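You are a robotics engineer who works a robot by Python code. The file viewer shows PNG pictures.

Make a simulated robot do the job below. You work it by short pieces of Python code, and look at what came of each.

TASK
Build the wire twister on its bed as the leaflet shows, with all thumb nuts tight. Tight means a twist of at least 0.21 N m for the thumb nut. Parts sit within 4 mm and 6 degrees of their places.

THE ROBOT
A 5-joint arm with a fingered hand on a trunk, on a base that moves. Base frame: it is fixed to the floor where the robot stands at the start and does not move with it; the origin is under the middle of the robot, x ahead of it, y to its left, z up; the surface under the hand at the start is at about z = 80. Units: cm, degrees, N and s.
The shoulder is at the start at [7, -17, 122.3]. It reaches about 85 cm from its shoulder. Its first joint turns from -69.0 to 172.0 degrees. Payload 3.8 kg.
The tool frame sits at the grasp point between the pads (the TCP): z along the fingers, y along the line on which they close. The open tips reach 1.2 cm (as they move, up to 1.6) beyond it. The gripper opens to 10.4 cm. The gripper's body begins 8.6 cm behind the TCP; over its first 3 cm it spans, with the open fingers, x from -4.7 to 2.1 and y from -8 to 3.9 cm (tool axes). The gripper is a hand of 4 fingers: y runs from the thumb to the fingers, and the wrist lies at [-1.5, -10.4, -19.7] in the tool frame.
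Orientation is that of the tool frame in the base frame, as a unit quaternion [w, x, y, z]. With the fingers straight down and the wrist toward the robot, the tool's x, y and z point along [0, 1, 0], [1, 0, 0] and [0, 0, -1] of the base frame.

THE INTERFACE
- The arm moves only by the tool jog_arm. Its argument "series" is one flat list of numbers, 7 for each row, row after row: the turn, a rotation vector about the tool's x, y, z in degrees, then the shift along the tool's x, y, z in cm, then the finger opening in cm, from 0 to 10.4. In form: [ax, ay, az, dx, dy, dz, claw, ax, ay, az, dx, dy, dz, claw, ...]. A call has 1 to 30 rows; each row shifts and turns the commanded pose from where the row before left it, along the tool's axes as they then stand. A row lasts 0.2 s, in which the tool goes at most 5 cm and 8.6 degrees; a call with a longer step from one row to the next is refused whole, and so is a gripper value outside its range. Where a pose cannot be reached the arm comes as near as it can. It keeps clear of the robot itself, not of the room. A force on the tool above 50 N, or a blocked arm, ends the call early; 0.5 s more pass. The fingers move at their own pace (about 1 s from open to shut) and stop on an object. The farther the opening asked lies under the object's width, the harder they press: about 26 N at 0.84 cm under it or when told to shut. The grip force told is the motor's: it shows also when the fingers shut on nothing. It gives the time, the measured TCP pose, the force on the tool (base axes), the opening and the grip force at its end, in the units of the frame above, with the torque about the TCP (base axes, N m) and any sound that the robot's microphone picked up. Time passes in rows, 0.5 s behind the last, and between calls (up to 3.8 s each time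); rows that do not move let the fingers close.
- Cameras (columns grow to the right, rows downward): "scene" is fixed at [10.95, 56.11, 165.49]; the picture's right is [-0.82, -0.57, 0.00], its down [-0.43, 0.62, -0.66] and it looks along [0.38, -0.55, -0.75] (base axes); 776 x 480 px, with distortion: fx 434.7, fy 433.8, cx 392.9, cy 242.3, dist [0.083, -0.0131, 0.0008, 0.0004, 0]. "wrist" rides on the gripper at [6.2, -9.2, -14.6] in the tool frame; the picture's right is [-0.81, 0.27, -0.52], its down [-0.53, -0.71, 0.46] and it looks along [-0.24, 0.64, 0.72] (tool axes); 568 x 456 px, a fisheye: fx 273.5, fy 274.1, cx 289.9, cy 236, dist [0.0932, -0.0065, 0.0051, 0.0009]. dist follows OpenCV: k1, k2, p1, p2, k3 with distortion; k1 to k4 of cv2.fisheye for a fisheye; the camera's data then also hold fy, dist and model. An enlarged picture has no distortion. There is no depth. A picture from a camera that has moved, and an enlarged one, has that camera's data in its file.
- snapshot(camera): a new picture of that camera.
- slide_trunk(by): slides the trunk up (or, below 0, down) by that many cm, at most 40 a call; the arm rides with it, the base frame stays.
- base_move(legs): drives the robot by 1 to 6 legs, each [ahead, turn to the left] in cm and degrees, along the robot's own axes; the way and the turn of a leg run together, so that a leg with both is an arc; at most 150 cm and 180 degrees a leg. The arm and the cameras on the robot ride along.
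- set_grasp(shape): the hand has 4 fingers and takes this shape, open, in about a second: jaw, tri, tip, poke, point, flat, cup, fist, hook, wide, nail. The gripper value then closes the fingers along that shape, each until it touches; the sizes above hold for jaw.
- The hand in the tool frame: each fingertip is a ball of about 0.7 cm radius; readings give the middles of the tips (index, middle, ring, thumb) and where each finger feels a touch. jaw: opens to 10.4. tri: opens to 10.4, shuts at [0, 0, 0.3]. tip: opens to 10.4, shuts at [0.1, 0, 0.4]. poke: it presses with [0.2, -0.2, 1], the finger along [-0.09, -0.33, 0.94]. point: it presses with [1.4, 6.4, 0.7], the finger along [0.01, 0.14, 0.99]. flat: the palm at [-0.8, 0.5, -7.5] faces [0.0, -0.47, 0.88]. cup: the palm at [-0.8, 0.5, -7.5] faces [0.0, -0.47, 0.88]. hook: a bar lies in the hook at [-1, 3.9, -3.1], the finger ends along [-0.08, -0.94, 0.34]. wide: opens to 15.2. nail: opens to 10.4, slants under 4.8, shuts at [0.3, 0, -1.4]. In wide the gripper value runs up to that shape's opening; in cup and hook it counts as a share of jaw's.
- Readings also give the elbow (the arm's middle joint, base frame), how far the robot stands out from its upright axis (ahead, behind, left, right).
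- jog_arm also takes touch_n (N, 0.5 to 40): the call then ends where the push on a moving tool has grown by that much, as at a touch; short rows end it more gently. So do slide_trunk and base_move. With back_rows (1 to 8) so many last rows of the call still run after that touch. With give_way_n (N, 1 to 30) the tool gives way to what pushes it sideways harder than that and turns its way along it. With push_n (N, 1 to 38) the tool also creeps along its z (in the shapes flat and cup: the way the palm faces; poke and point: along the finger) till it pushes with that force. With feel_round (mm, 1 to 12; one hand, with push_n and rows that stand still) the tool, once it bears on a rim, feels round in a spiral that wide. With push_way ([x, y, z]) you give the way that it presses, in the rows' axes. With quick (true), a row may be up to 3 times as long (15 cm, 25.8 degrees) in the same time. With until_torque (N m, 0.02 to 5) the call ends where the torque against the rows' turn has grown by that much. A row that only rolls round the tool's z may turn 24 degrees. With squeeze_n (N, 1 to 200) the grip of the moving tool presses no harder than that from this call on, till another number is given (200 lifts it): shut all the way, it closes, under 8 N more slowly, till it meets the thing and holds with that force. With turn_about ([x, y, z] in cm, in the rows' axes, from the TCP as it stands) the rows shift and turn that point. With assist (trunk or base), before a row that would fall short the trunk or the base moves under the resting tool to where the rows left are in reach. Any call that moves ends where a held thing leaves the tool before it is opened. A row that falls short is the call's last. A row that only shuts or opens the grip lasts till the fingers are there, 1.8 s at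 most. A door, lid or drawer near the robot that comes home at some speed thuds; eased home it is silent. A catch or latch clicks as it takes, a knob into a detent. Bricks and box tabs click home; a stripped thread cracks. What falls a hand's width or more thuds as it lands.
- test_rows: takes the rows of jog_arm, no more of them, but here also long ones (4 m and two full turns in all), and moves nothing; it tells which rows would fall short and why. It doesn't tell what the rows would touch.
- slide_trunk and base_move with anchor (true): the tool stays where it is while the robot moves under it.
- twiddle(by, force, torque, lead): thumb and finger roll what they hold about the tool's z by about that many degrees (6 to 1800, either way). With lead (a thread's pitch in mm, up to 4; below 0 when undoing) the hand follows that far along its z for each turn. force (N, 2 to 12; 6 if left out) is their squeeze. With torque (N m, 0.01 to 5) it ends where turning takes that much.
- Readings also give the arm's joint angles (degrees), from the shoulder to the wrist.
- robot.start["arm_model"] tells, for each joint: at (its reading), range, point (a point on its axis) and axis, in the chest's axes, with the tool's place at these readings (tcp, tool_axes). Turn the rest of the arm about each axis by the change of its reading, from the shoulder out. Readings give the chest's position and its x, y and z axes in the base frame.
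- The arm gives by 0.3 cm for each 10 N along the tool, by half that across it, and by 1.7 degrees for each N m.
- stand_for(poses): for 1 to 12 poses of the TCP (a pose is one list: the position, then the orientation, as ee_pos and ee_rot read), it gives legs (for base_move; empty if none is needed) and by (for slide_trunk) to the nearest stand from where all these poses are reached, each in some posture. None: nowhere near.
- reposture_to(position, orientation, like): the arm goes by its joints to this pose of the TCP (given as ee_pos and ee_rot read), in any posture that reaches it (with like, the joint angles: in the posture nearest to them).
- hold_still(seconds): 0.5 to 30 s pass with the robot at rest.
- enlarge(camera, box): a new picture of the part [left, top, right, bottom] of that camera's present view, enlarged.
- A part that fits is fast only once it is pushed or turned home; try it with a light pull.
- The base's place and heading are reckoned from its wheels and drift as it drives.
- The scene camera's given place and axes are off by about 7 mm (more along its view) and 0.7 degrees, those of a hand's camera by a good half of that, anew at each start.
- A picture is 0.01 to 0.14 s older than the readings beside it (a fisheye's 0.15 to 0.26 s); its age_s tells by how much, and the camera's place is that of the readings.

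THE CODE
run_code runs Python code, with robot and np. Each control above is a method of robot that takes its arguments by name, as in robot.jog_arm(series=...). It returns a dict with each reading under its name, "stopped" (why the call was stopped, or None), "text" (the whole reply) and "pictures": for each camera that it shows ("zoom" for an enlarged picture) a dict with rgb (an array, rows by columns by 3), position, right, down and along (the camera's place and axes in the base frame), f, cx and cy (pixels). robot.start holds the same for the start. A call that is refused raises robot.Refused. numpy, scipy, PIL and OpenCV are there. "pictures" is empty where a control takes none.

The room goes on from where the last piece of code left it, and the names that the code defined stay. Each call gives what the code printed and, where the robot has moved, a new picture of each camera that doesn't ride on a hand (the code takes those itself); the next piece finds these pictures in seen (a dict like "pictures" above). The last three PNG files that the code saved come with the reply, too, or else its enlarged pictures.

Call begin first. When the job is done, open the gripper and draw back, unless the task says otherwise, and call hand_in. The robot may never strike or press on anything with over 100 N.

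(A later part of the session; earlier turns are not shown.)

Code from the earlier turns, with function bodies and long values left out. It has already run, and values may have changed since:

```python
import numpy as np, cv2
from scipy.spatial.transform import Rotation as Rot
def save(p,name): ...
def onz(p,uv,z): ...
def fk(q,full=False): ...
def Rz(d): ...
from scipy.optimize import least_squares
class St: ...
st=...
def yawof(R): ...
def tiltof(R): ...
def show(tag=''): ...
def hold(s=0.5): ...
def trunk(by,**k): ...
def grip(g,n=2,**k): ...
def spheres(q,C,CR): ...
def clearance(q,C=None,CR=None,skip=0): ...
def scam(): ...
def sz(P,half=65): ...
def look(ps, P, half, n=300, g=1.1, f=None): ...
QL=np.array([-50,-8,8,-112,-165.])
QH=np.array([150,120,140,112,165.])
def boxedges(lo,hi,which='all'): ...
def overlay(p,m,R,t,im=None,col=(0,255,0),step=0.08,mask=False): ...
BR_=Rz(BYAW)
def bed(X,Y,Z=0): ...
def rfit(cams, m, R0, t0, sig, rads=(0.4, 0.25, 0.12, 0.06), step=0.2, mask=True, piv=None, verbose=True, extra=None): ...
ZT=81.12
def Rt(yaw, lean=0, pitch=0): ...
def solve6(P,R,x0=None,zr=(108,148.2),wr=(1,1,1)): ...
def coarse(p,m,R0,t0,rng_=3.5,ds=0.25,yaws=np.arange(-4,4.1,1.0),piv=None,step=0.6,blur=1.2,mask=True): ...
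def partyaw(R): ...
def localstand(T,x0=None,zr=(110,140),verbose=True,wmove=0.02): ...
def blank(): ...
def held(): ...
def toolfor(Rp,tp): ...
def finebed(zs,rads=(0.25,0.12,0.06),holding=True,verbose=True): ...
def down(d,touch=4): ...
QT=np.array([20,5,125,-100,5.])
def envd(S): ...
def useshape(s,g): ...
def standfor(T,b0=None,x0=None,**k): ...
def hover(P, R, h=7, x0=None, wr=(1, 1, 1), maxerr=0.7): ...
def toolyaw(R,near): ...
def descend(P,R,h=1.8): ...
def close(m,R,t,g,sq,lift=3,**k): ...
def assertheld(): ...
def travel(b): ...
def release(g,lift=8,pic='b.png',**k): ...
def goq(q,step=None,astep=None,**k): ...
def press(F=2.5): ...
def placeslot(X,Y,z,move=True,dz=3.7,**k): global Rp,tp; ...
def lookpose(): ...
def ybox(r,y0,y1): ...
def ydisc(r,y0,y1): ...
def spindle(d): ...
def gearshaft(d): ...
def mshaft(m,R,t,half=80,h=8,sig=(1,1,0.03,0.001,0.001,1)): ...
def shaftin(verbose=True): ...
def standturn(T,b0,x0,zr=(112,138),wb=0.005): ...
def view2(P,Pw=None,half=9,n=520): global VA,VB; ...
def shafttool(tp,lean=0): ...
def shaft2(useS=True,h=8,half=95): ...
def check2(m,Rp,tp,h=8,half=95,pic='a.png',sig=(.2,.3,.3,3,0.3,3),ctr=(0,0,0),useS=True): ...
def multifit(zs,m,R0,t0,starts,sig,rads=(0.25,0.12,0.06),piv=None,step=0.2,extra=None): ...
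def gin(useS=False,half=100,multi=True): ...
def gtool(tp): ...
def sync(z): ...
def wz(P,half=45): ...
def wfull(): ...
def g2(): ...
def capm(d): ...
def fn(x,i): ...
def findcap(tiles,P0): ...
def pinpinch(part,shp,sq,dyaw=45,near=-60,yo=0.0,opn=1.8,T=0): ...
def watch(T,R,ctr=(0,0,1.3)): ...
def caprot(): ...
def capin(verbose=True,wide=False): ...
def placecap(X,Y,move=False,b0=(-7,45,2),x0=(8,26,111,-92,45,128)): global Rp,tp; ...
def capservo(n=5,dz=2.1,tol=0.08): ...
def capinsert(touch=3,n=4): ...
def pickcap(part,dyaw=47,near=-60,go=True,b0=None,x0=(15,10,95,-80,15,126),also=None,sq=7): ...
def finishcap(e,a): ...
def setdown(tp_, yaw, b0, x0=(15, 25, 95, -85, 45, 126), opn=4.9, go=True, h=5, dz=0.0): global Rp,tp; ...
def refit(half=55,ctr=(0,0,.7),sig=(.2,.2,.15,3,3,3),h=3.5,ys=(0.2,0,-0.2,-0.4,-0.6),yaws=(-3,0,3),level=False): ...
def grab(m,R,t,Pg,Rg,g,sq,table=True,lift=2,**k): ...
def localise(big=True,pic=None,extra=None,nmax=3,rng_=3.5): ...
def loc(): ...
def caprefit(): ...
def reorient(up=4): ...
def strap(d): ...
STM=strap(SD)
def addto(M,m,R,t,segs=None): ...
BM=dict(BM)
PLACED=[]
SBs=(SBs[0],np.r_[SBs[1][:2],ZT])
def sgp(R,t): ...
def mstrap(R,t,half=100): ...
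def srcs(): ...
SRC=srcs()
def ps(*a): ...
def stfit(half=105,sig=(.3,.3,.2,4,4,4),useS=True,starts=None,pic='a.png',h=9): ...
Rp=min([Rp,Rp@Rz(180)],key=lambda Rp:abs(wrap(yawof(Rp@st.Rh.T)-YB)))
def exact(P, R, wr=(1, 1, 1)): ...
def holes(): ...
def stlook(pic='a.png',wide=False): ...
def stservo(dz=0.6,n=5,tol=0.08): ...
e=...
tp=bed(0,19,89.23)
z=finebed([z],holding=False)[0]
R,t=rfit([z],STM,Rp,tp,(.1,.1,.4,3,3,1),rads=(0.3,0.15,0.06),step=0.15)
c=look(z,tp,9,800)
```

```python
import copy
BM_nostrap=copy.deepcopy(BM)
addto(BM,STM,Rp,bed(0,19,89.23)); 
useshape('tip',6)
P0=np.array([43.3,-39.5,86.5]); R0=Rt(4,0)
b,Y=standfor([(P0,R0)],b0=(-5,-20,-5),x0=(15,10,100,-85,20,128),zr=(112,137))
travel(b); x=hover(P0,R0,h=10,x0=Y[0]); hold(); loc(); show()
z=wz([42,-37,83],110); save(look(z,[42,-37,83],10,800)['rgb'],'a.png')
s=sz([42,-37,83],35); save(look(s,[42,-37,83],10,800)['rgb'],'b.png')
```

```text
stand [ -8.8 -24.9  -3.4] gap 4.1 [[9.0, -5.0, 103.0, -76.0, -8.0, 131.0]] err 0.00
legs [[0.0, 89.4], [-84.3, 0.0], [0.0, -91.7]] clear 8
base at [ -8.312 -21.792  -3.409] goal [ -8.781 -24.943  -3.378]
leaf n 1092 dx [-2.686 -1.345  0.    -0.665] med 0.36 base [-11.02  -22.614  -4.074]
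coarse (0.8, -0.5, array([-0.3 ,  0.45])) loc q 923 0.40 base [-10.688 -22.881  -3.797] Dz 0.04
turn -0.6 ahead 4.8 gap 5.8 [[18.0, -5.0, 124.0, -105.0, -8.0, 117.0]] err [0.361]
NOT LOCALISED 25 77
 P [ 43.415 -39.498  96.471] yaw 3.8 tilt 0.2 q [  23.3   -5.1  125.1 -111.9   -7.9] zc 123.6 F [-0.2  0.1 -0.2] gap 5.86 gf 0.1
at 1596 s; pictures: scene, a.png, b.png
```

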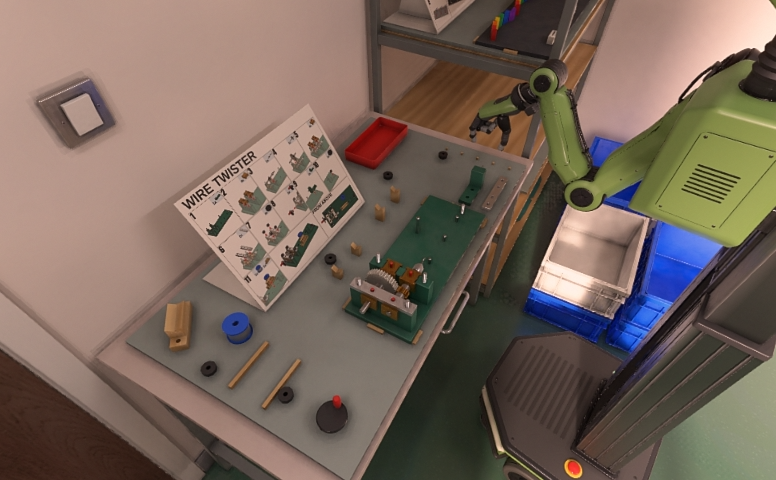

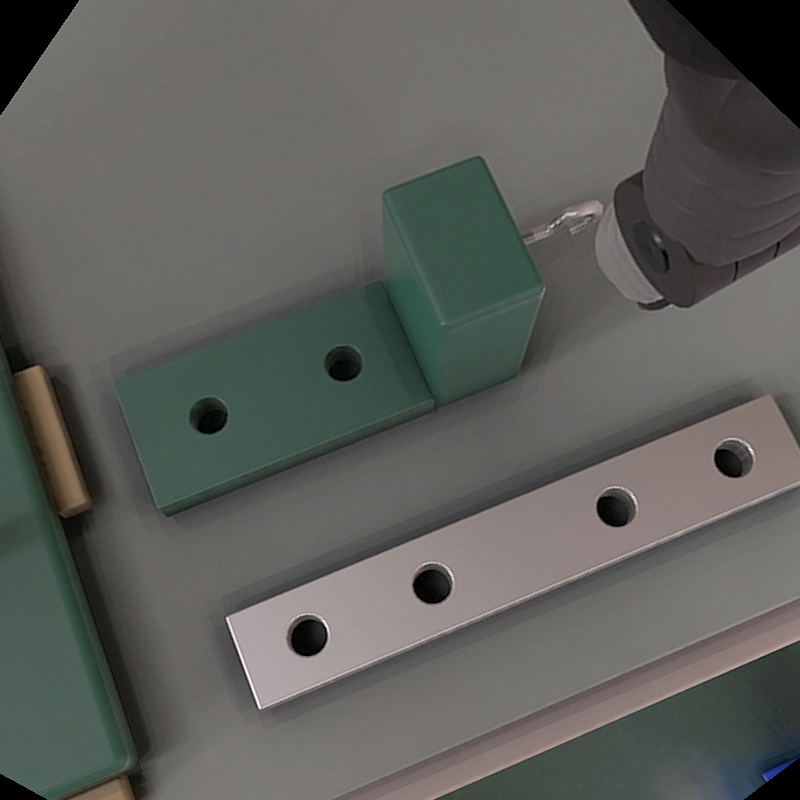

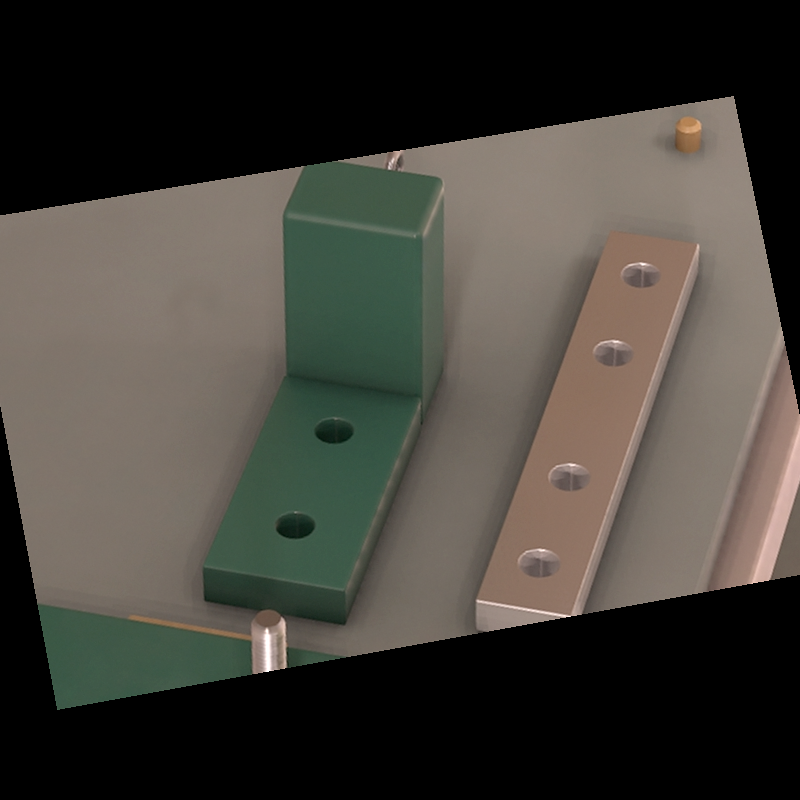

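```python
cwk=look(z,[42,-37,83],10,800); csk=look(s,[42,-37,83],10,800)
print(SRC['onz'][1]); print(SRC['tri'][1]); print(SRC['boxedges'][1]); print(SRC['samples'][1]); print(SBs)
for nm,a in dict(c1=(117,383),c2=(160,505),c3=(432,400),c4=(381,282),h1=(209,415),h2=(343,363),s1=(308,635),s4=(734,457)).items(): print(nm,onz(cwk,a,ZT+1.0))
for nm,a in dict(c1=(205,568),c2=(345,590),c3=(420,397),c4=(289,377),h1=(295,525),h2=(334,430),s1=(538,562),s4=(640,275)).items(): print(nm,onz(csk,a,ZT+1.0))
print('post bottom',onz(cwk,(437,410),ZT),onz(cwk,(519,377),ZT))
for h in (5.5,6,6.5): print(h,[onz(cwk,a,ZT+h).round(2).tolist() for a in [(383,190),(483,156),(544,289),(442,328)]],[onz(csk,a,ZT+h).round(2).tolist() for a in [(285,215),(444,178),(422,236)]])
```

```text
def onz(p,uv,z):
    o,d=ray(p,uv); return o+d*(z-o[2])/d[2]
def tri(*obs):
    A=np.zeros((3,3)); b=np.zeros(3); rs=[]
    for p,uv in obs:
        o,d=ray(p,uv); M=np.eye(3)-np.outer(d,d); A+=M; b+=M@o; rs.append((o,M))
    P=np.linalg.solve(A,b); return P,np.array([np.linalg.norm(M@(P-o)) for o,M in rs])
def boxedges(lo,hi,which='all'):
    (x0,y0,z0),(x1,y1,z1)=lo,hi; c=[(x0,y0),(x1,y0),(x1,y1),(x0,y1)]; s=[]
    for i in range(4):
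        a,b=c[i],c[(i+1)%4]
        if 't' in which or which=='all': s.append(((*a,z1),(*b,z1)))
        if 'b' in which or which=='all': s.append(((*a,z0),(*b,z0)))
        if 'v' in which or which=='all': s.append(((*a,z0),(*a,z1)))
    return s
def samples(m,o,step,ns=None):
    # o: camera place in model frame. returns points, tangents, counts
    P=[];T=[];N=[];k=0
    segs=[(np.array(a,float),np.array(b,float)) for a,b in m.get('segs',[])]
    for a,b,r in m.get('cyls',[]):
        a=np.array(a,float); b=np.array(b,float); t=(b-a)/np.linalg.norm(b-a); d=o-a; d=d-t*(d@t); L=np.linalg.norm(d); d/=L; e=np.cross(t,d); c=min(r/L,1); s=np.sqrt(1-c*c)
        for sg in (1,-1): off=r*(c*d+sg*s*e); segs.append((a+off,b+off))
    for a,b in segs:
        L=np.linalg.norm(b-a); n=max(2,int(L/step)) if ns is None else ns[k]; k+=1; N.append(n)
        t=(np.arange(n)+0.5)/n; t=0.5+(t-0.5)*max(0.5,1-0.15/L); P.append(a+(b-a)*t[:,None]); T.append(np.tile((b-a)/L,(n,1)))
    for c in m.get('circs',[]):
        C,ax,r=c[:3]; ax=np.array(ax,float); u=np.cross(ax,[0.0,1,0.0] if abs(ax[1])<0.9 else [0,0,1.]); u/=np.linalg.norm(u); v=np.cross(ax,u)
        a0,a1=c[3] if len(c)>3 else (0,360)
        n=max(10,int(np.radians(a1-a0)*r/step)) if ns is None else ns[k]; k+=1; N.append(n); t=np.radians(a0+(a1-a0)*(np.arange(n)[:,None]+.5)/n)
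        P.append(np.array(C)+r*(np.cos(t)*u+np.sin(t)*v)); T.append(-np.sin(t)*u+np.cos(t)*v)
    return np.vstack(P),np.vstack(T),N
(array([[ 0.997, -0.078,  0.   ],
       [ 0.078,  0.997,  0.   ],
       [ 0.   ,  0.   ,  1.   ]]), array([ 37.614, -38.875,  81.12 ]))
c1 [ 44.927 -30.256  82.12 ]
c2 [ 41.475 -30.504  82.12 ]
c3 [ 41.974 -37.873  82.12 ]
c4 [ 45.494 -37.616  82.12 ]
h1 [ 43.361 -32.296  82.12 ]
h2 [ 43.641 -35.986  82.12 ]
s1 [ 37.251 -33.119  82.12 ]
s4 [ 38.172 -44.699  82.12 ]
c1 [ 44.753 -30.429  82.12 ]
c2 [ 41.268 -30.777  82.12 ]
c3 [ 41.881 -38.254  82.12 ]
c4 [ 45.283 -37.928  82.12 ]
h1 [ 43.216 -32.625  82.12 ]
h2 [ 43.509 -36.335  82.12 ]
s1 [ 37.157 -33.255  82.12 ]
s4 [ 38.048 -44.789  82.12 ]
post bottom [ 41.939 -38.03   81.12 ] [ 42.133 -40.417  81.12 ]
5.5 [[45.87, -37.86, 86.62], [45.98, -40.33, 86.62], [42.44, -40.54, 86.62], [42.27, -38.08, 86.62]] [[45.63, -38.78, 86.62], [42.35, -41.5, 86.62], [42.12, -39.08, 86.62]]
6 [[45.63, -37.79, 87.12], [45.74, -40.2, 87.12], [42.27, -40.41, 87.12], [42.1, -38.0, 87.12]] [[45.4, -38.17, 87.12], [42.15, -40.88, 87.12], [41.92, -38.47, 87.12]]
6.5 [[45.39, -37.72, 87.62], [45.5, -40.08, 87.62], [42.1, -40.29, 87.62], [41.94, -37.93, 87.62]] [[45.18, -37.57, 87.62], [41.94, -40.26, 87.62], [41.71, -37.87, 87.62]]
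at 1596 s; pictures: none, as the robot has not moved
```

```python
def tailm(w=1.78,y0=-5.6,y1=1.8,y2=4.2,H=6.35,b=1.0):
    segs=[((-w,y0,b),(w,y0,b)),((-w,y0,b),(-w,y1,b)),((w,y0,b),(w,y1,b)),((-w,y0,0),(w,y0,0)),((-w,y0,0),(-w,y2,0)),((w,y0,0),(w,y2,0)),((-w,y2,0),(w,y2,0)),((-w,y0,0),(-w,y0,b)),((w,y0,0),(w,y0,b))]
    segs+=boxedges((-w,y1,b),(w,y2,H),'tv')
    return dict(segs=segs,boxes=[((-w,y0,0),(w,y1,b)),((-w,y1,0),(w,y2,H))],circs=[((0,0,b),(0,0,1),0.47),((0,-3.71,b),(0,0,1),0.47)])
R0=Rz(4.4+180); t0=np.array([43.64,-35.99,ZT]); best=[]
for w in (1.74,1.8):
  for H in (6.2,6.35,6.5):
    for y2 in (4.2,4.3):
      for y1 in (1.8,1.9):
        m=tailm(w=w,H=H,y2=y2,y1=y1); R,t=rfit([z],m,R0,t0,(1,1,.01,.01,.01,5),rads=(0.2,0.1,0.06),step=0.15,verbose=False); best.append((st.fitq[3],w,H,y1,y2,t.round(2),partyaw(R)))
best.sort(key=lambda r:-r[0]); [print(b) for b in best[:5]]
_,w,H,y1,y2,_,_=best[0]; TSM=tailm(w=w,H=H,y1=y1,y2=y2); TS=rfit([z],TSM,R0,t0,(1,1,.01,.01,.01,5),rads=(0.2,0.1,0.06),step=0.15)
save(overlay(cwk,TSM,*TS,col=(255,0,0)),'a.png')
def relrange(lean,pitch=0,zt=86.5):
    ok=[]
    for ry in range(-180,91,10):
        R=Rt(ry,lean,pitch); best=9
        for x0 in ([15,35,80,-85,70],[15,5,100,-85,0],[30,70,60,-60,110]):
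            def f(x):
                p,Rr=fk(x); br=np.degrees(np.arctan2(p[1],p[0])); d=np.hypot(*p[:2])
                return np.r_[np.degrees(Rot.from_matrix(Rz(-br)@Rr@R.T).as_rotvec()),max(48-d,0),max(zt-p[2]-142,0),max(108-(zt-p[2]),0)]
            sol=least_squares(f,x0,bounds=(QL+[3,2,15,4,5],QH-5),max_nfev=40); best=min(best,np.linalg.norm(sol.fun))
            if best<0.3: break
        if best<0.3: ok.append(ry)
    return ok
for lean in (-60,-40,-20,0,20,40,60): print(lean,relrange(lean))
```

```text
(0.46875, 1.8, 6.2, 1.8, 4.2, array([ 43.61, -36.04,  81.12]), np.float64(-85.72676325612608))
(0.44630071599045346, 1.8, 6.2, 1.9, 4.3, array([ 43.61, -35.95,  81.12]), np.float64(-85.71328725830288))
(0.44075829383886256, 1.74, 6.5, 1.9, 4.3, array([ 43.53, -35.91,  81.12]), np.float64(-85.87306345885955))
(0.4375, 1.8, 6.2, 1.9, 4.2, array([ 43.61, -36.  ,  81.12]), np.float64(-85.73610242320791))
(0.431980906921241, 1.74, 6.5, 1.8, 4.2, array([ 43.54, -36.01,  81.12]), np.float64(-85.88938247891495))
fit n=377/416 med=0.013 in=0.47 dx [-0.026 -0.049  0.002  0.001  0.    -0.127]
-60 [-100, -90, -80, -70, -60, -50, -40, -30, -20, -10, 0, 10, 20, 30, 40, 50, 60, 70, 80, 90]
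-40 [-160, -130, -120, -110, -100, -90, -80, -70, -60, -50, -40, -30, -20, -10, 0, 10, 20, 30, 40, 50, 60, 70, 80, 90]
-20 [-180, -170, -130, -120, -110, -100, -90, -80, -70, -60, -50, -40, -30, -20, -10, 0, 10, 20, 30, 40, 50, 60, 70, 80]
0 [-130, -120, -110, -100, -90, -80, -70, -60, -50, -40, -30, -20, -10, 0, 10, 20, 30, 40, 50, 60, 70, 80]
20 [-130, -120, -110, -100, -90, -80, -70, -60, -50, -40, -30, -20, -10, 0, 10, 20, 30, 40, 50, 60, 70, 80, 90]
40 [-80, -70, -60, -50, -40, -30, -20, -10, 0, 10, 20, 30, 40, 50, 60, 70, 80, 90]
60 [-180, -170, -50, -40, -30, -20, -10, 0, 10, 20, 30, 40, 50, 60, 70, 80, 90]
at 1596 s; pictures: a.png
```

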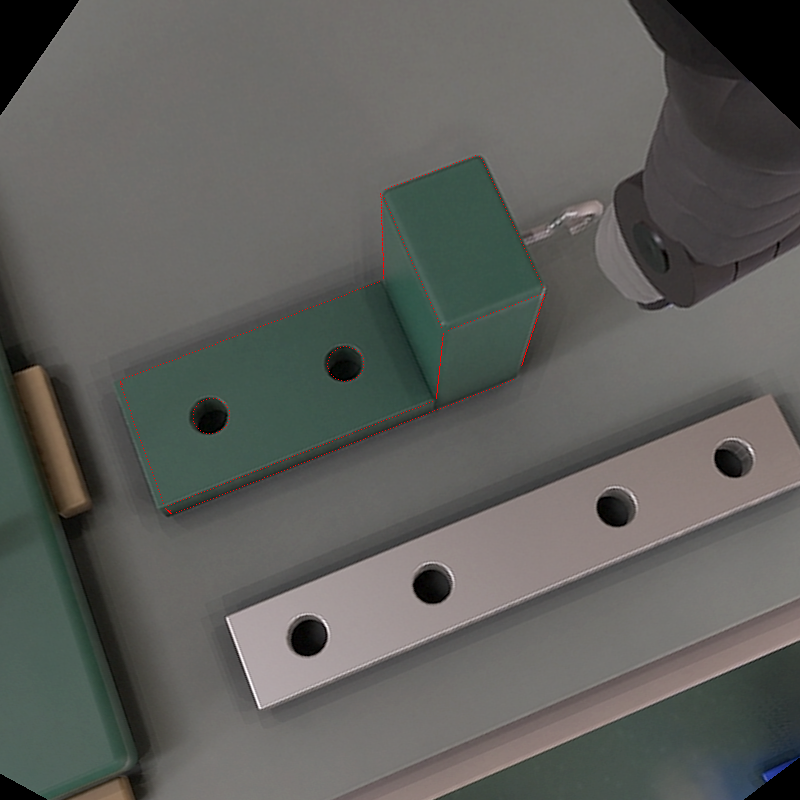

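```python
def relsol(ry,lean=0,pitch=0,zt=86.5,dmin=48):
    R=Rt(ry,lean,pitch); out=[]
    for x0 in ([15,35,80,-85,70],[15,5,100,-85,0],[30,70,60,-60,110]):
        def f(x):
            p,Rr=fk(x); br=np.degrees(np.arctan2(p[1],p[0])); d=np.hypot(*p[:2])
            return np.r_[np.degrees(Rot.from_matrix(Rz(-br)@Rr@R.T).as_rotvec()),max(dmin-d,0),max(zt-p[2]-142,0),max(108-(zt-p[2]),0)]
        sol=least_squares(f,x0,bounds=(QL+[3,2,15,4,5],QH-5),max_nfev=60); p=fk(sol.x)[0]
        out.append((round(np.linalg.norm(sol.fun),2),sol.x.round(0).tolist(),p.round(0).tolist()))
    return min(out)
for ry in (-130,-120,-110,-100,-90,20,30,40,60,80): print(ry,relsol(ry))
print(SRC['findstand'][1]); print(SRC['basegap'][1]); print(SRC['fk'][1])
```

```text
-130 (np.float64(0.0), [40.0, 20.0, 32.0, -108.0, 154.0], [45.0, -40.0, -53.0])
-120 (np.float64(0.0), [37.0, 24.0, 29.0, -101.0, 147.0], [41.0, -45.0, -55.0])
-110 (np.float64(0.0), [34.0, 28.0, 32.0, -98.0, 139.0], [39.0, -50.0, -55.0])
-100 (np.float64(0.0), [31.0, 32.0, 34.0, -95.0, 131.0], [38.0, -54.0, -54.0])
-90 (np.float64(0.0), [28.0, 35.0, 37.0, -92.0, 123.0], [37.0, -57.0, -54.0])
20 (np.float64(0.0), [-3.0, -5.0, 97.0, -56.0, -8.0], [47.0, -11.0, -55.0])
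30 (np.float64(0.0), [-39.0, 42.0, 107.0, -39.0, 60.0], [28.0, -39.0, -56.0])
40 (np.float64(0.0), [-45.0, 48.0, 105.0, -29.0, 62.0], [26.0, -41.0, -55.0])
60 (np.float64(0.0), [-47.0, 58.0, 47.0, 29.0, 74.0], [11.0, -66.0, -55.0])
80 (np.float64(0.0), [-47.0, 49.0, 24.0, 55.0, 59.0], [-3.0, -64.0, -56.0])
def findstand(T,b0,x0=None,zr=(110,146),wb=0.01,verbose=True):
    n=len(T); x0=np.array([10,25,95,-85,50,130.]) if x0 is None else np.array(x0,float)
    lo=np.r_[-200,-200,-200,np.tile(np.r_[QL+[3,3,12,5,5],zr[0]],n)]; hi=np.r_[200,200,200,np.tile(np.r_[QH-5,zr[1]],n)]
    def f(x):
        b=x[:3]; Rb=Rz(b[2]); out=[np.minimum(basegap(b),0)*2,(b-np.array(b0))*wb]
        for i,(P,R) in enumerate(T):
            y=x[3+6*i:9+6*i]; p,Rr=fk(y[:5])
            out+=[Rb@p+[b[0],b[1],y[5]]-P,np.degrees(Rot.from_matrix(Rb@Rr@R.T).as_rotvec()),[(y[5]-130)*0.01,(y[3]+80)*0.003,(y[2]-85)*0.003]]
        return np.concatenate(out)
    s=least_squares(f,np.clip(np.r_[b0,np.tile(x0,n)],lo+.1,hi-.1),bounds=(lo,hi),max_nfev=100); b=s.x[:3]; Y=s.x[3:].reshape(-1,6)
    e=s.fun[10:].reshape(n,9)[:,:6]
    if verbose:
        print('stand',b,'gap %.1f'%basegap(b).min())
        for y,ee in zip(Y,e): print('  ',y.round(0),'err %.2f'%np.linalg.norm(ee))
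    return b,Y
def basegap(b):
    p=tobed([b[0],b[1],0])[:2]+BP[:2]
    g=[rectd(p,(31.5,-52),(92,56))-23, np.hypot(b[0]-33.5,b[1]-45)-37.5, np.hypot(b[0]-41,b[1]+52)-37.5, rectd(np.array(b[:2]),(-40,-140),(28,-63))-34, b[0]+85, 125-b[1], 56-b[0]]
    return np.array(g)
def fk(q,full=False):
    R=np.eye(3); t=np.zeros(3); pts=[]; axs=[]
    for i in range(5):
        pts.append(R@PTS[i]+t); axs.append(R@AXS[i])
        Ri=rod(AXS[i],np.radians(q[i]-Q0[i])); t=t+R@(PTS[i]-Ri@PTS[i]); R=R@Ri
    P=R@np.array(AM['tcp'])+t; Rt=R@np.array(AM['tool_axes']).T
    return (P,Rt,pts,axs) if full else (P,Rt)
at 1596 s; pictures: none, as the robot has not moved
```

```python
for Pxy in [(54,-33),(56,-33),(56,24),(58,-35)]:
  for yw in (-176,-166):
    print(Pxy,yw,end=' ')
    b,Y=standfor([(np.r_[Pxy,86.3],Rt(yw))],b0=(5,Pxy[1]+55,-10),x0=(40,20,32,-105,150,138),zr=(112,141))
    S=spheres(Y[0][:5],np.r_[b[:2],Y[0][5]],Rz(b[2])); print('    ',{k:round(float(v.min()),1) for k,v in envd(S).items()})
```

```text
(54, -33) -176 stand [ 7.1 11.4  1.8] gap -0.0 [[50.0, 26.0, 20.0, -107.0, 152.0, 134.0]] err 0.01
     {'table': 4.0, 'ped': 27.3, 'wall': 22.9, 'shelf': 17.4, 'leaf': 16.9, 'tray': 13.8, 'gear': 31.7}
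(54, -33) -166 stand [ 6.8 14.6  5.3] gap -0.0 [[45.0, 32.0, 27.0, -107.0, 142.0, 133.0]] err 0.01
     {'table': 4.0, 'ped': 24.6, 'wall': 23.3, 'shelf': 19.2, 'leaf': 15.9, 'tray': 13.9, 'gear': 29.0}
(56, -33) -176 stand [7.5 6.4 2.2] gap -0.0 [[50.0, 21.0, 20.0, -107.0, 157.0, 135.0]] err 0.01
     {'table': 4.0, 'ped': 29.4, 'wall': 20.9, 'shelf': 17.3, 'leaf': 15.8, 'tray': 11.9, 'gear': 33.8}
(56, -33) -166 stand [ 7.  12.8  7.3] gap -0.0 [[47.0, 32.0, 25.0, -107.0, 143.0, 133.0]] err 0.01
     {'table': 4.0, 'ped': 25.3, 'wall': 21.3, 'shelf': 19.1, 'leaf': 14.7, 'tray': 12.0, 'gear': 29.6}
(56, 24) -176 stand [17.  78.7 -3.9] gap -0.0 [[46.0, 32.0, 26.0, -107.0, 142.0, 133.0]] err 0.00
     {'table': 4.0, 'ped': 7.6, 'wall': 16.5, 'shelf': 74.1, 'leaf': 4.2, 'tray': 48.5, 'gear': 12.9}
(56, 24) -166 stand [16.8 78.6 -2.4] gap -0.0 [[38.0, 32.0, 36.0, -107.0, 136.0, 134.0]] err 0.00
     {'table': 4.0, 'ped': 6.9, 'wall': 16.9, 'shelf': 75.9, 'leaf': 4.3, 'tray': 50.2, 'gear': 12.1}
(58, -35) -176 stand [7.9 1.4 2.8] gap -0.1 [[50.0, 19.0, 20.0, -107.0, 160.0, 136.0]] err 0.75
     {'table': 4.0, 'ped': 32.0, 'wall': 19.5, 'shelf': 15.2, 'leaf': 16.7, 'tray': 10.4, 'gear': 36.6}
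(58, -35) -166 stand [7.3 8.9 9.2] gap -0.0 [[48.0, 32.0, 23.0, -107.0, 145.0, 132.0]] err 0.01
     {'table': 4.0, 'ped': 27.4, 'wall': 19.5, 'shelf': 16.9, 'leaf': 15.3, 'tray': 10.2, 'gear': 31.9}
at 1596 s; pictures: none, as the robot has not moved
```

```python
sc=scam()
for a in [(395,200),(380,219),(355,253),(337,276)]: print(onz(sc,a,ZT))
useshape('tri',5.4); print(st.tips)
R,t=TS; Rg=Rt(toolyaw(R@Rz(90),0)); Pg=t+R@[0,3.0,4.85]+[0,0,0.35]; print(Pg,yawof(Rg))
ta,Y,ee=localstand([(Pg,Rg)],x0=(9,-5,103,-76,-8,128),zr=(118,136)); print(st.q)
```

```text
[ 60.118 -21.137  81.12 ]
[ 59.312 -12.458  81.12 ]
[57.628  1.143 81.12 ]
[56.832  9.45  81.12 ]
[[ 0.79  3.47  0.41]
 [-0.92  3.42  0.48]
 [-2.53 -0.62 -5.59]
 [-0.01 -3.38  0.27]]
[ 43.838 -39.031  86.322] 4.273236745959495
turn 0.8 ahead 2.6 gap 5.5 [[14.0, -5.0, 127.0, -104.0, -8.0, 118.0]] err [0.182]
[  23.3   -5.1  125.1 -111.9   -7.9]
at 1598 s; pictures: scene
```

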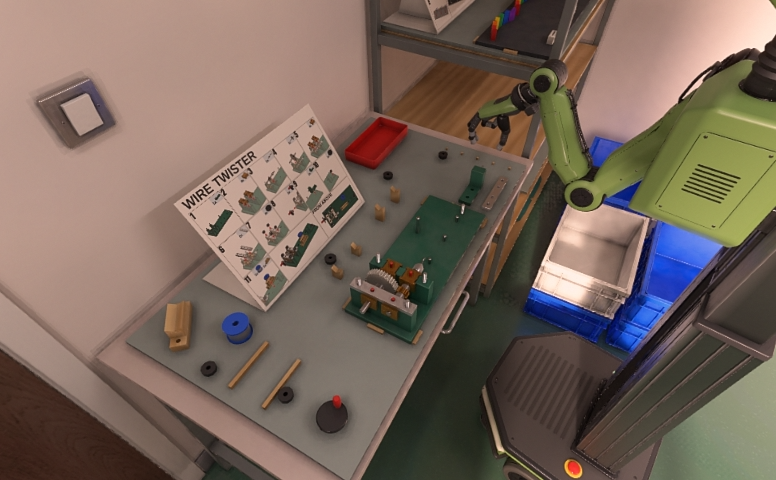

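```python
print(solve6(Pg,Rg,x0=(9,-5,103,-76,-8,128)))
x=hover(Pg,Rg,h=5,x0=(9,-5,103,-76,-8,128),maxerr=1.5); hold(); show()
def mtail(R,t,half=90,co=True,pic='a.png'):
    c=t+R@[0,0,3]; z=wz(c,half)
    if co: R,t,info=coarse(z,TSM,R,t,rng_=1.0,ds=0.1,yaws=np.arange(-4,4.1,2),step=0.3,blur=2); print(info,end=' ')
    R,t=rfit([z],TSM,R,t,(1,1,0.02,0.001,0.001,5),rads=(0.2,0.1,0.06),step=0.15); print(t,partyaw(R)); save(overlay(look(z,c,8,600),TSM,R,t,col=(255,0,0)),pic); return R,t
TS=mtail(*TS)
```

```text
(array([  16.302,   -5.554,  120.486, -100.207,   -8.954,  119.064]), array([ 0.   ,  0.008,  0.   , -0.046,  0.003, -0.029]))
 P [ 43.909 -38.984  91.151] yaw 4.3 tilt 0.2 q [  16.4   -5.6  120.5 -100.4   -9. ] zc 123.9 F [ 0.  -0.3 -0. ] gap 5.33 gf 0.1 
(0.76, 0.0, array([0.1, 0.1])) fit n=290/344 med=0.015 in=0.40 dx [ 0.016 -0.064  0.013  0.     0.    -0.104]
[ 43.73  -36.003  81.135] -85.83040533220343
at 1601 s; pictures: scene, a.png
```

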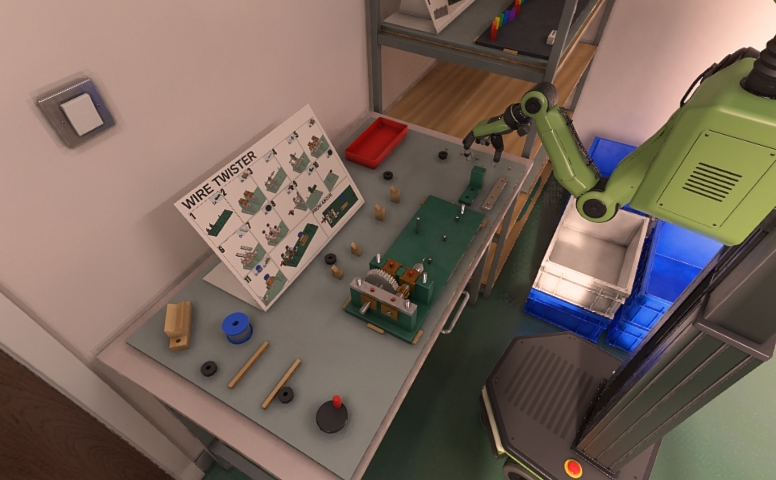

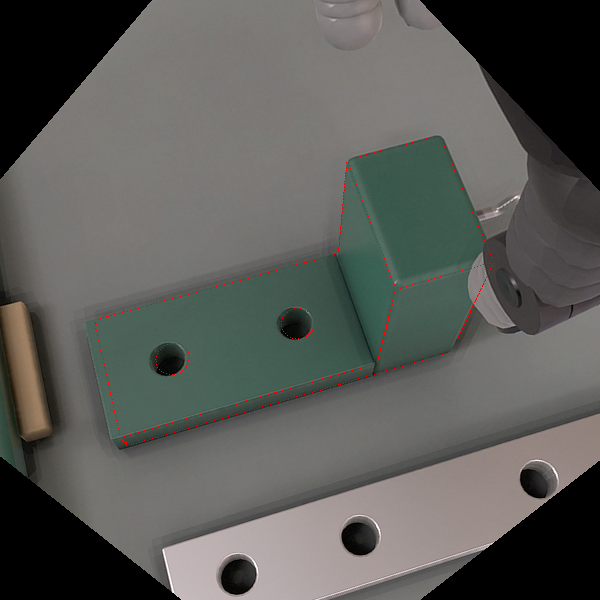

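```python
TSM=tailm(w=1.8,H=6.25,y1=1.8,y2=4.2,y0=-5.78); TS=mtail(*TS,co=False)
R,t=TS; Rg=Rt(toolyaw(R@Rz(90),0)); Pg=t+R@[0,3.0,4.85]+[0,0,0.35]
descend(Pg,Rg); close(TSM,R,t,0.0,10,lift=1.0); show(); hold(3); show(); print(st.tips)
refit(half=95,ctr=(0,0,3),h=8); save(st.im,'a.png')
s=sz(Pg,35); save(overlay(look(s,Pg-[0,0,2],9,700),TSM,*held(),col=(255,0,0)),'b.png')
```

```text
fit n=341/350 med=0.015 in=0.46 dx [-0.019  0.02   0.021  0.     0.    -0.199]
[ 43.711 -35.983  81.156] -86.02936898669778
grasp err [-0.084 -0.051 -0.125] [0.002 0.161 0.337]
closed P [ 43.854 -39.029  86.191] yaw 4.3 tilt 0.2 q [  16.1   -5.6  120.4 -100.1   -9. ] zc 119.2 F [0.1 0.2 0.1] gap 3.02 gf 9.8 touch: [[0.89, 1.71, 0.42], [-0.92, 1.62, 0.45], -, [-0.04, -1.93, 0.3]]
F [-0.16  0.05 -2.22] tips [[0.9, 2.2, 0.41], [-0.93, 2.17, 0.42], [-2.51, -0.54, -6.54], [0.04, -2.39, 0.21]]
 P [ 43.814 -39.025  87.051] yaw 4.3 tilt 0.3 q [  16.2   -5.6  120.5 -100.2   -9.1] zc 120.1 F [-0.2  0.  -2.2] gap 2.97 gf 10.4 touch: [[0.94, 1.67, 0.45], [-0.89, 1.74, 0.3], -, [0.01, -1.87, 0.21]]
 P [ 43.815 -39.015  87.051] yaw 4.3 tilt 0.3 q [  16.2   -5.6  120.5 -100.2   -9.1] zc 120.1 F [-0.1 -0.1 -2.1] gap 2.97 gf 9.5 touch: [[0.9, 1.61, 0.4], [-0.89, 1.69, 0.44], -, [-0.03, -1.83, 0.3]]
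[[ 0.9   2.2   0.41]
 [-0.93  2.17  0.42]
 [-2.51 -0.54 -6.54]
 [ 0.04 -2.39  0.21]]
in hand [ 2.824 -0.309  5.142] tilt [0.8 1.3] yaw -85.7 q 0.41
at 1610 s; pictures: scene, a.png, b.png
```

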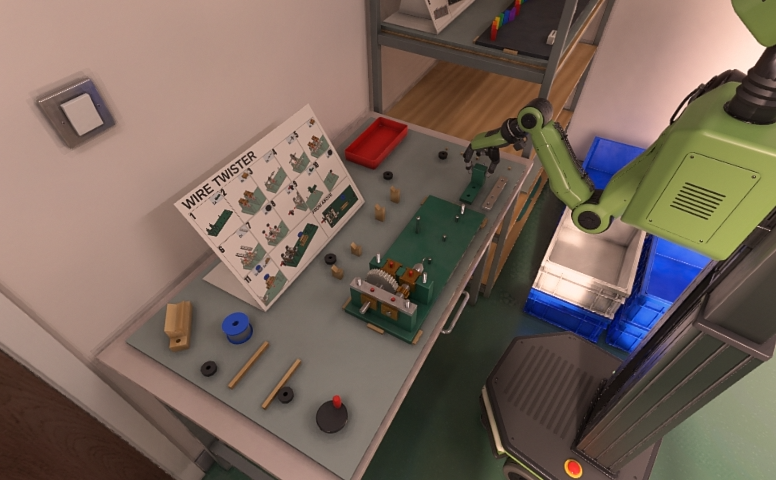

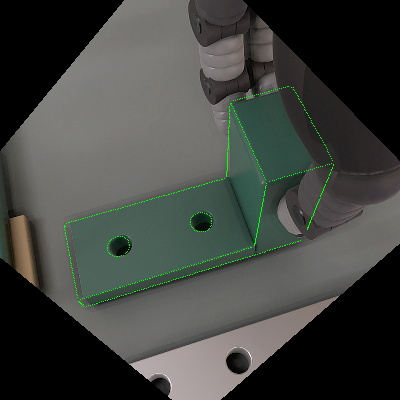

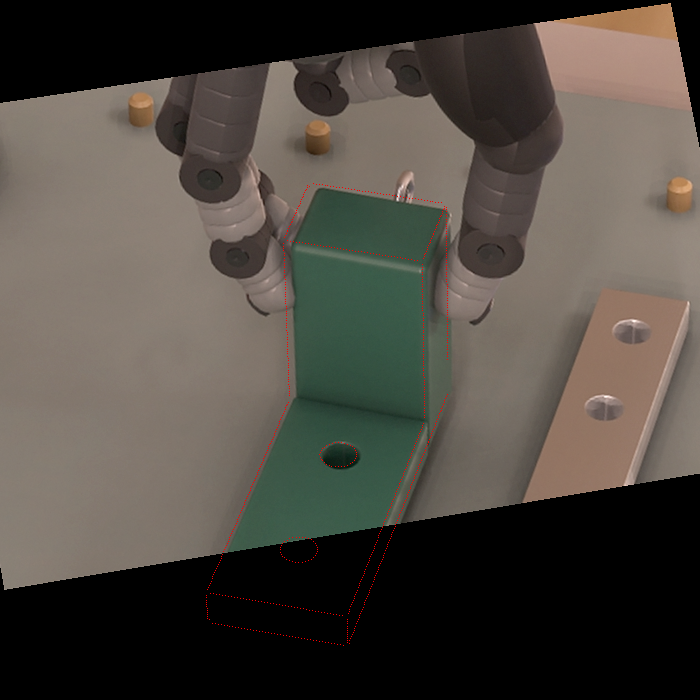

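```python
hold(5); refit(half=95,ctr=(0,0,3),h=8,ys=(0,),yaws=(0,)); print(st.tips[[0,1,3]].tolist())
Rh=held()[0]
Rp=Rz(partyaw(Rh)-90-170); post=np.array([54.5,-31.5,ZT]); tp=post-Rp@[0,3,0]
P,R=toolfor(Rp,tp); print(P,yawof(R),tiltof(R))
b,Y=standfor([(P,R)],b0=(5,20,-5),x0=(45,32,27,-105,142,133),zr=(112,139))
def vpath(q0,q1,n=12,w=0.05):
    out=[]
    for s in np.linspace(0,1,n+1)[1:]:
        qi=q0+(q1-q0)*s; z0=fk(q0)[1][:,2]*(1-s)+fk(q1)[1][:,2]*s
        sol=least_squares(lambda x:np.r_[(fk(x)[1][:,2]-z0)*57,(x-qi)*w*np.array([1,1,1,1,3])],np.clip(qi,QL+1.1,QH-1.1),bounds=(QL+1,QH-1)); out.append(sol.x)
    out[-1]=q1; return out
for s in np.linspace(0,1,9):
    q=QT+(Y[0][:5]-QT)*s; p,R_=fk(q); print(q.round(0),p.round(0),round(tiltof(R_)),round(yawof(R_)))
for q in vpath(QT,Y[0][:5],8): p,R_=fk(q); print(q.round(0),p.round(0),round(tiltof(R_)),round(yawof(R_)))
```

```text
in hand [ 2.727 -0.234  5.213] tilt [0.6 2.3] yaw -86.5 q 0.42
[[0.9, 2.2, 0.41], [-0.93, 2.17, 0.42], [0.11, -2.42, 0.29]]
[ 54.285 -31.634  86.227] -165.52515500164284 2.236987710143101
stand [ 6.7 15.8  6.7] gap -0.0 [[43.0, 32.0, 29.0, -107.0, 144.0, 134.0]] err 0.00
[  20.    5.  125. -100.    5.] [ 53. -19. -27.] 8 -5
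[  23.    8.  113. -101.   22.] [ 55. -21. -31.] 5 -21
[  26.   12.  101. -102.   40.] [ 56. -25. -35.] 13 -39
[  28.   15.   89. -103.   57.] [ 57. -29. -38.] 18 -60
[  31.   19.   77. -103.   74.] [ 56. -33. -41.] 20 -83
[  34.   22.   65. -104.   92.] [ 55. -39. -44.] 19 -106
[  37.   25.   53. -105.  109.] [ 52. -44. -46.] 15 -129
[  40.   29.   41. -106.  126.] [ 47. -49. -47.] 8 -151
[  43.   32.   29. -107.  144.] [ 42. -53. -47.] 2 -172
[ 25.  16. 115. -98.  22.] [ 57. -27. -27.] 7 -23
[ 27.  26. 105. -98.  39.] [ 57. -37. -28.] 6 -43
[ 28.  35.  94. -98.  56.] [ 56. -47. -29.] 5 -66
[ 28.  41.  81. -99.  74.] [ 51. -55. -32.] 4 -90
[  28.   44.   68. -102.   92.] [ 46. -61. -36.] 4 -114
[  30.   43.   54. -104.  110.] [ 42. -62. -41.] 3 -137
[  35.   38.   41. -106.  127.] [ 40. -59. -45.] 2 -157
[  43.   32.   29. -107.  144.] [ 42. -53. -47.] 2 -172
at 1615 s; pictures: scene, 1691_zoom.png
```

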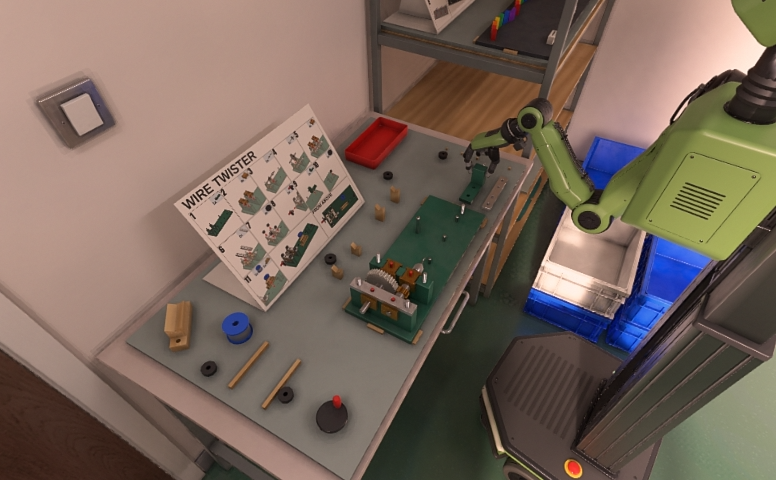

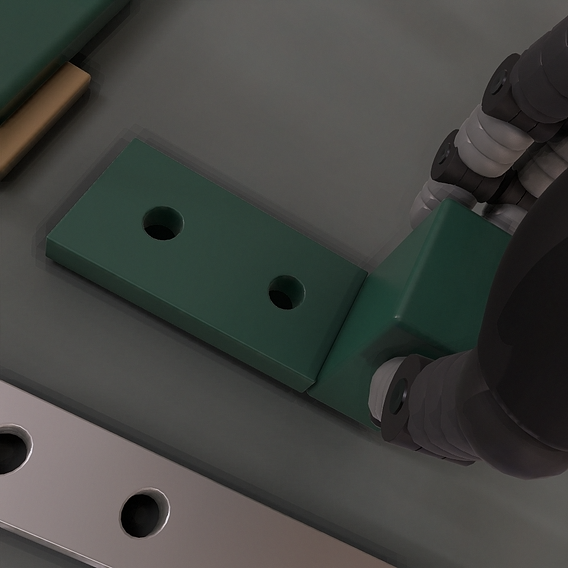

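```python
for i in range(2):
    hold(5); refit(half=95,ctr=(0,0,3),h=8,ys=(0,),yaws=(0,)); print(st.tips[[0,1,3]].tolist(),st.F)
blank()
```

```text
in hand [ 2.614 -0.226  5.276] tilt [0.7 2.8] yaw -86.4 q 0.52
[[0.9, 2.2, 0.41], [-0.93, 2.17, 0.42], [-0.02, -2.43, 0.3]] [-0.06 -0.11 -2.25]
in hand [ 2.614 -0.226  5.278] tilt [0.7 2.8] yaw -86.4 q 0.53
[[0.9, 2.2, 0.41], [-0.93, 2.17, 0.42], [-0.02, -2.43, 0.3]] [ 0.08 -0.08 -2.27]
at 1625 s; pictures: scene, z.png
```

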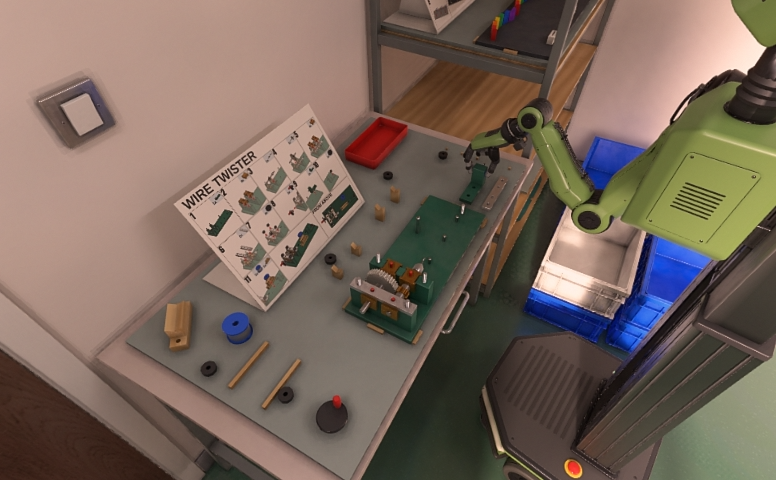

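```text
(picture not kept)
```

```python
Rp=Rz(94.4-90+180-170); tp=post-Rp@[0,3,0]; P,R=toolfor(Rp,tp); print(P,yawof(R),tiltof(R))
b,Y=standfor([(P,R)],b0=(3,20,0),x0=(45,32,27,-105,142,133),zr=(112,139))
trunk(10); travel(b); show(); refit(half=95,ctr=(0,0,3),h=8,ys=(0,),yaws=(0,)); save(st.im,'a.png')
P,R=toolfor(Rp,tp); print(solve6(P,R,x0=Y[0]))
```

```text
[ 54.331 -31.693  86.272] -164.72141141054195 2.7599820236385297
stand [ 6.7 16.6  7.4] gap -0.0 [[42.0, 34.0, 30.0, -107.0, 142.0, 133.0]] err 0.00
legs [[0.0, 77.0], [42.0, 0.0], [0.0, -65.1]] clear 9
base at [ 6.888 16.897  7.444] goal [ 6.67  16.648  7.395]
leaf n 455 dx [ 0.741  0.576  0.    -0.007] med 0.20 base [ 7.415 17.44   7.431]
 P [ 62.542   5.87  112.785] yaw 2.4 tilt 8.3 q [  20.     4.9  125.2 -100.1    5. ] zc 139.9 F [ 0.   0.  -2.3] gap 2.83 gf 10.1 touch: [[0.94, 1.71, 0.44], [-0.97, 1.67, 0.37], -, [-0.05, -1.94, 0.29]]
in hand [ 2.471 -0.288  5.377] tilt [-7.4  5.1] yaw -88.6 q 0.54
(array([  40.815,   34.015,   30.037, -106.005,  143.635,  133.799]), array([ 0., -0., -0., -0.,  0., -0.]))
at 1641 s; pictures: scene, a.png
```

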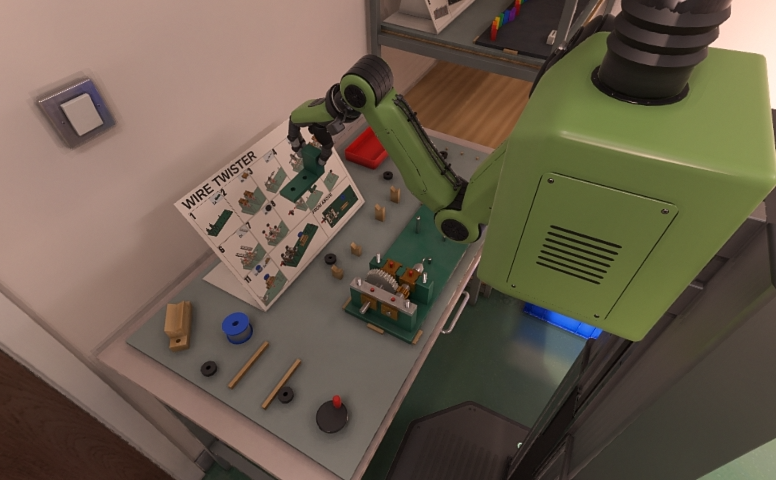

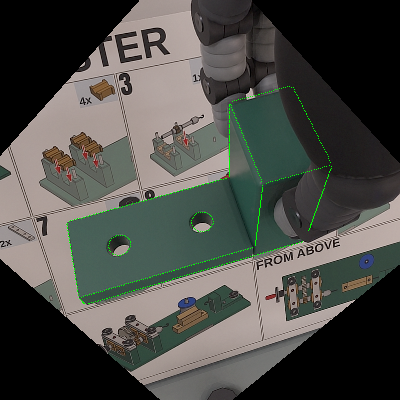

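```python
x,e=solve6(P,R,x0=Y[0]); path=vpath(st.q,x[:5],8)
zc=147.5; cl=[clearance(q,np.r_[st.C[:2],zc]) for q in path]; print([(round(c[0],1),c[1]) for c in cl])
assert min(c[0] for c in cl)>5
trunk(zc-st.C[2])
for q in path:
    r=goq(q); 
    if r['stopped'] or 'short' in r['text']: show('!!'); break
assertheld(); show(); hold()
w=wfull(); save(cv2.resize(np.array(w['rgb'],np.uint8),None,fx=1.5,fy=1.5),'b.png'); refit(half=95,ctr=(0,0,3),h=8,ys=(0,),yaws=(0,)); blank()
```

```text
[(np.float64(15.6), 'leaf'), (np.float64(14.4), 'leaf'), (np.float64(17.4), 'leaf'), (np.float64(19.8), 'wall'), (np.float64(15.5), 'shelf'), (np.float64(14.6), 'shelf'), (np.float64(18.3), 'shelf'), (np.float64(17.7), 'table')]
 P [ 54.342 -31.624 100.021] yaw -165.2 tilt 4.4 q [  40.5   34.    30.4 -106.   143.6] zc 147.7 F [ 0.5 -0.7 -2.1] gap 3.13 gf 10.6 touch: [[0.88, 1.7, 0.45], [-0.8, 1.69, 0.36], -, [-0.01, -1.91, 0.27]]
in hand [ 2.061 -0.304  5.627] tilt [ 1.8 -6.8] yaw 104.2 q 0.54
at 1657 s; pictures: scene, b.png, z.png
```

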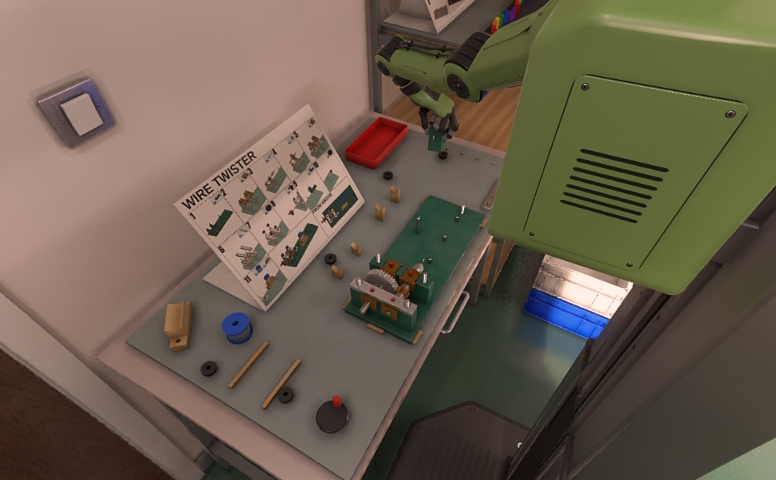

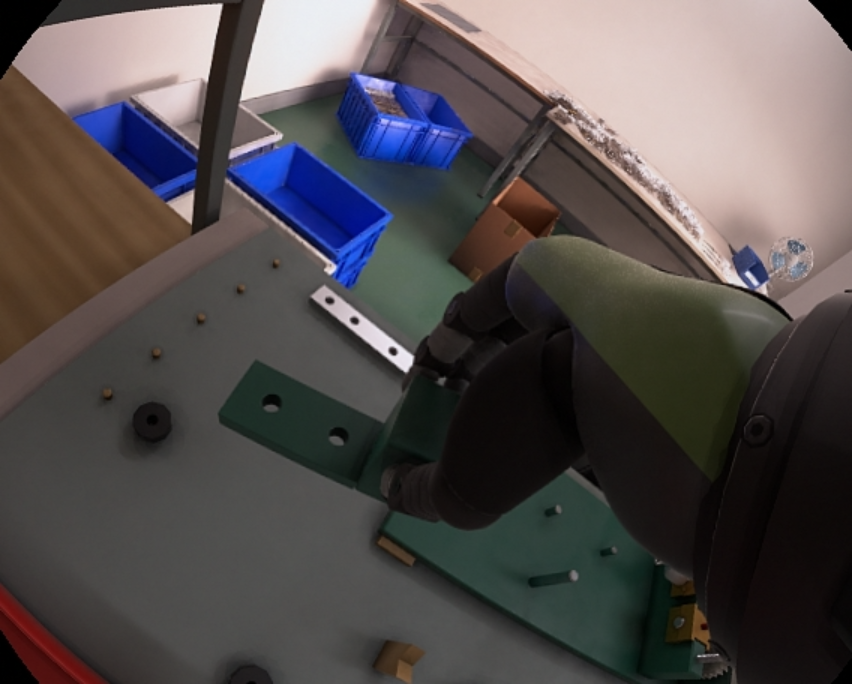

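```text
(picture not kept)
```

```python
R,t=held(); low=min((t+R@[sx*1.8,y,0])[2] for sx in (1,-1) for y in (-5.78,4.2)); print(t,low)
trunk(-(low-ZT-1.2)); r=trunk(-1.5,touch_n=3.5); show()
for i in range(3):
    hold(0.5); refit(half=95,ctr=(0,0,3),h=8,ys=(0,),yaws=(0,)); R,t=held(); print(t,st.F)
    if st.F[2]>-0.3 and t[2]<ZT+0.2: break
    r=trunk(-0.6,touch_n=2.5); show()
save(st.im,'a.png')
```

```text
[ 55.094 -34.002  94.51 ] 93.80031063081772
 P [ 54.261 -31.525  87.061] yaw -165.0 tilt 4.4 q [  40.4   33.9   30.  -105.6  143.6] zc 134.9 F [-0.7 -0.6 -3.2] gap 3.13 gf 10.1 touch: [[0.93, 1.68, 0.35], [-0.89, 1.65, 0.46], -, [0.04, -1.92, 0.36]]
in hand [ 2.213 -0.28   5.673] tilt [ 1.5 -4.8] yaw 104.4 q 0.48
[ 55.041 -34.217  81.618] [ 0.14 -0.11 -2.34]
 P [ 54.312 -31.52   86.441] yaw -165.0 tilt 4.3 q [  40.5   33.9   30.3 -105.7  143.6] zc 134.2 F [ 0.3  1.  -1.7] gap 3.12 gf 9.9 touch: [[0.9, 1.69, 0.41], [-0.87, 1.77, 0.47], -, [0.02, -1.88, 0.36]]
in hand [ 2.502 -0.344  5.452] tilt [-0.6 -1.9] yaw 104.7 q 0.56
[ 55.275 -34.497  81.2  ] [-0.05  0.11 -1.27]
 P [ 54.373 -31.617  86.221] yaw -165.2 tilt 4.4 q [  40.4   33.9   30.6 -106.   143.7] zc 134.0 F [ 0.3 -0.2 -0.3] gap 3.12 gf 9.7 touch: [[0.83, 1.72, 0.38], [-0.82, 1.69, 0.45], -, [-0.05, -1.93, 0.3]] | stopped: the force on the tool changed by as much as was asked; the commanded pose is now the measured one
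in hand [ 2.581 -0.407  5.373] tilt [-1. -1.] yaw 104.9 q 0.56
[ 55.229 -34.46   81.222] [-0.16  0.24 -1.07]
 P [ 54.356 -31.585  86.221] yaw -165.2 tilt 4.4 q [  40.3   33.9   30.7 -106.1  143.6] zc 134.0 F [-0.7  0.3 -1.1] gap 3.12 gf 10.6 touch: [[0.87, 1.74, 0.44], [-0.85, 1.73, 0.36], -, [-0.03, -1.98, 0.31]] | stopped: the force on the tool changed by as much as was asked; the commanded pose is now the measured one
at 1664 s; pictures: scene, a.png
```

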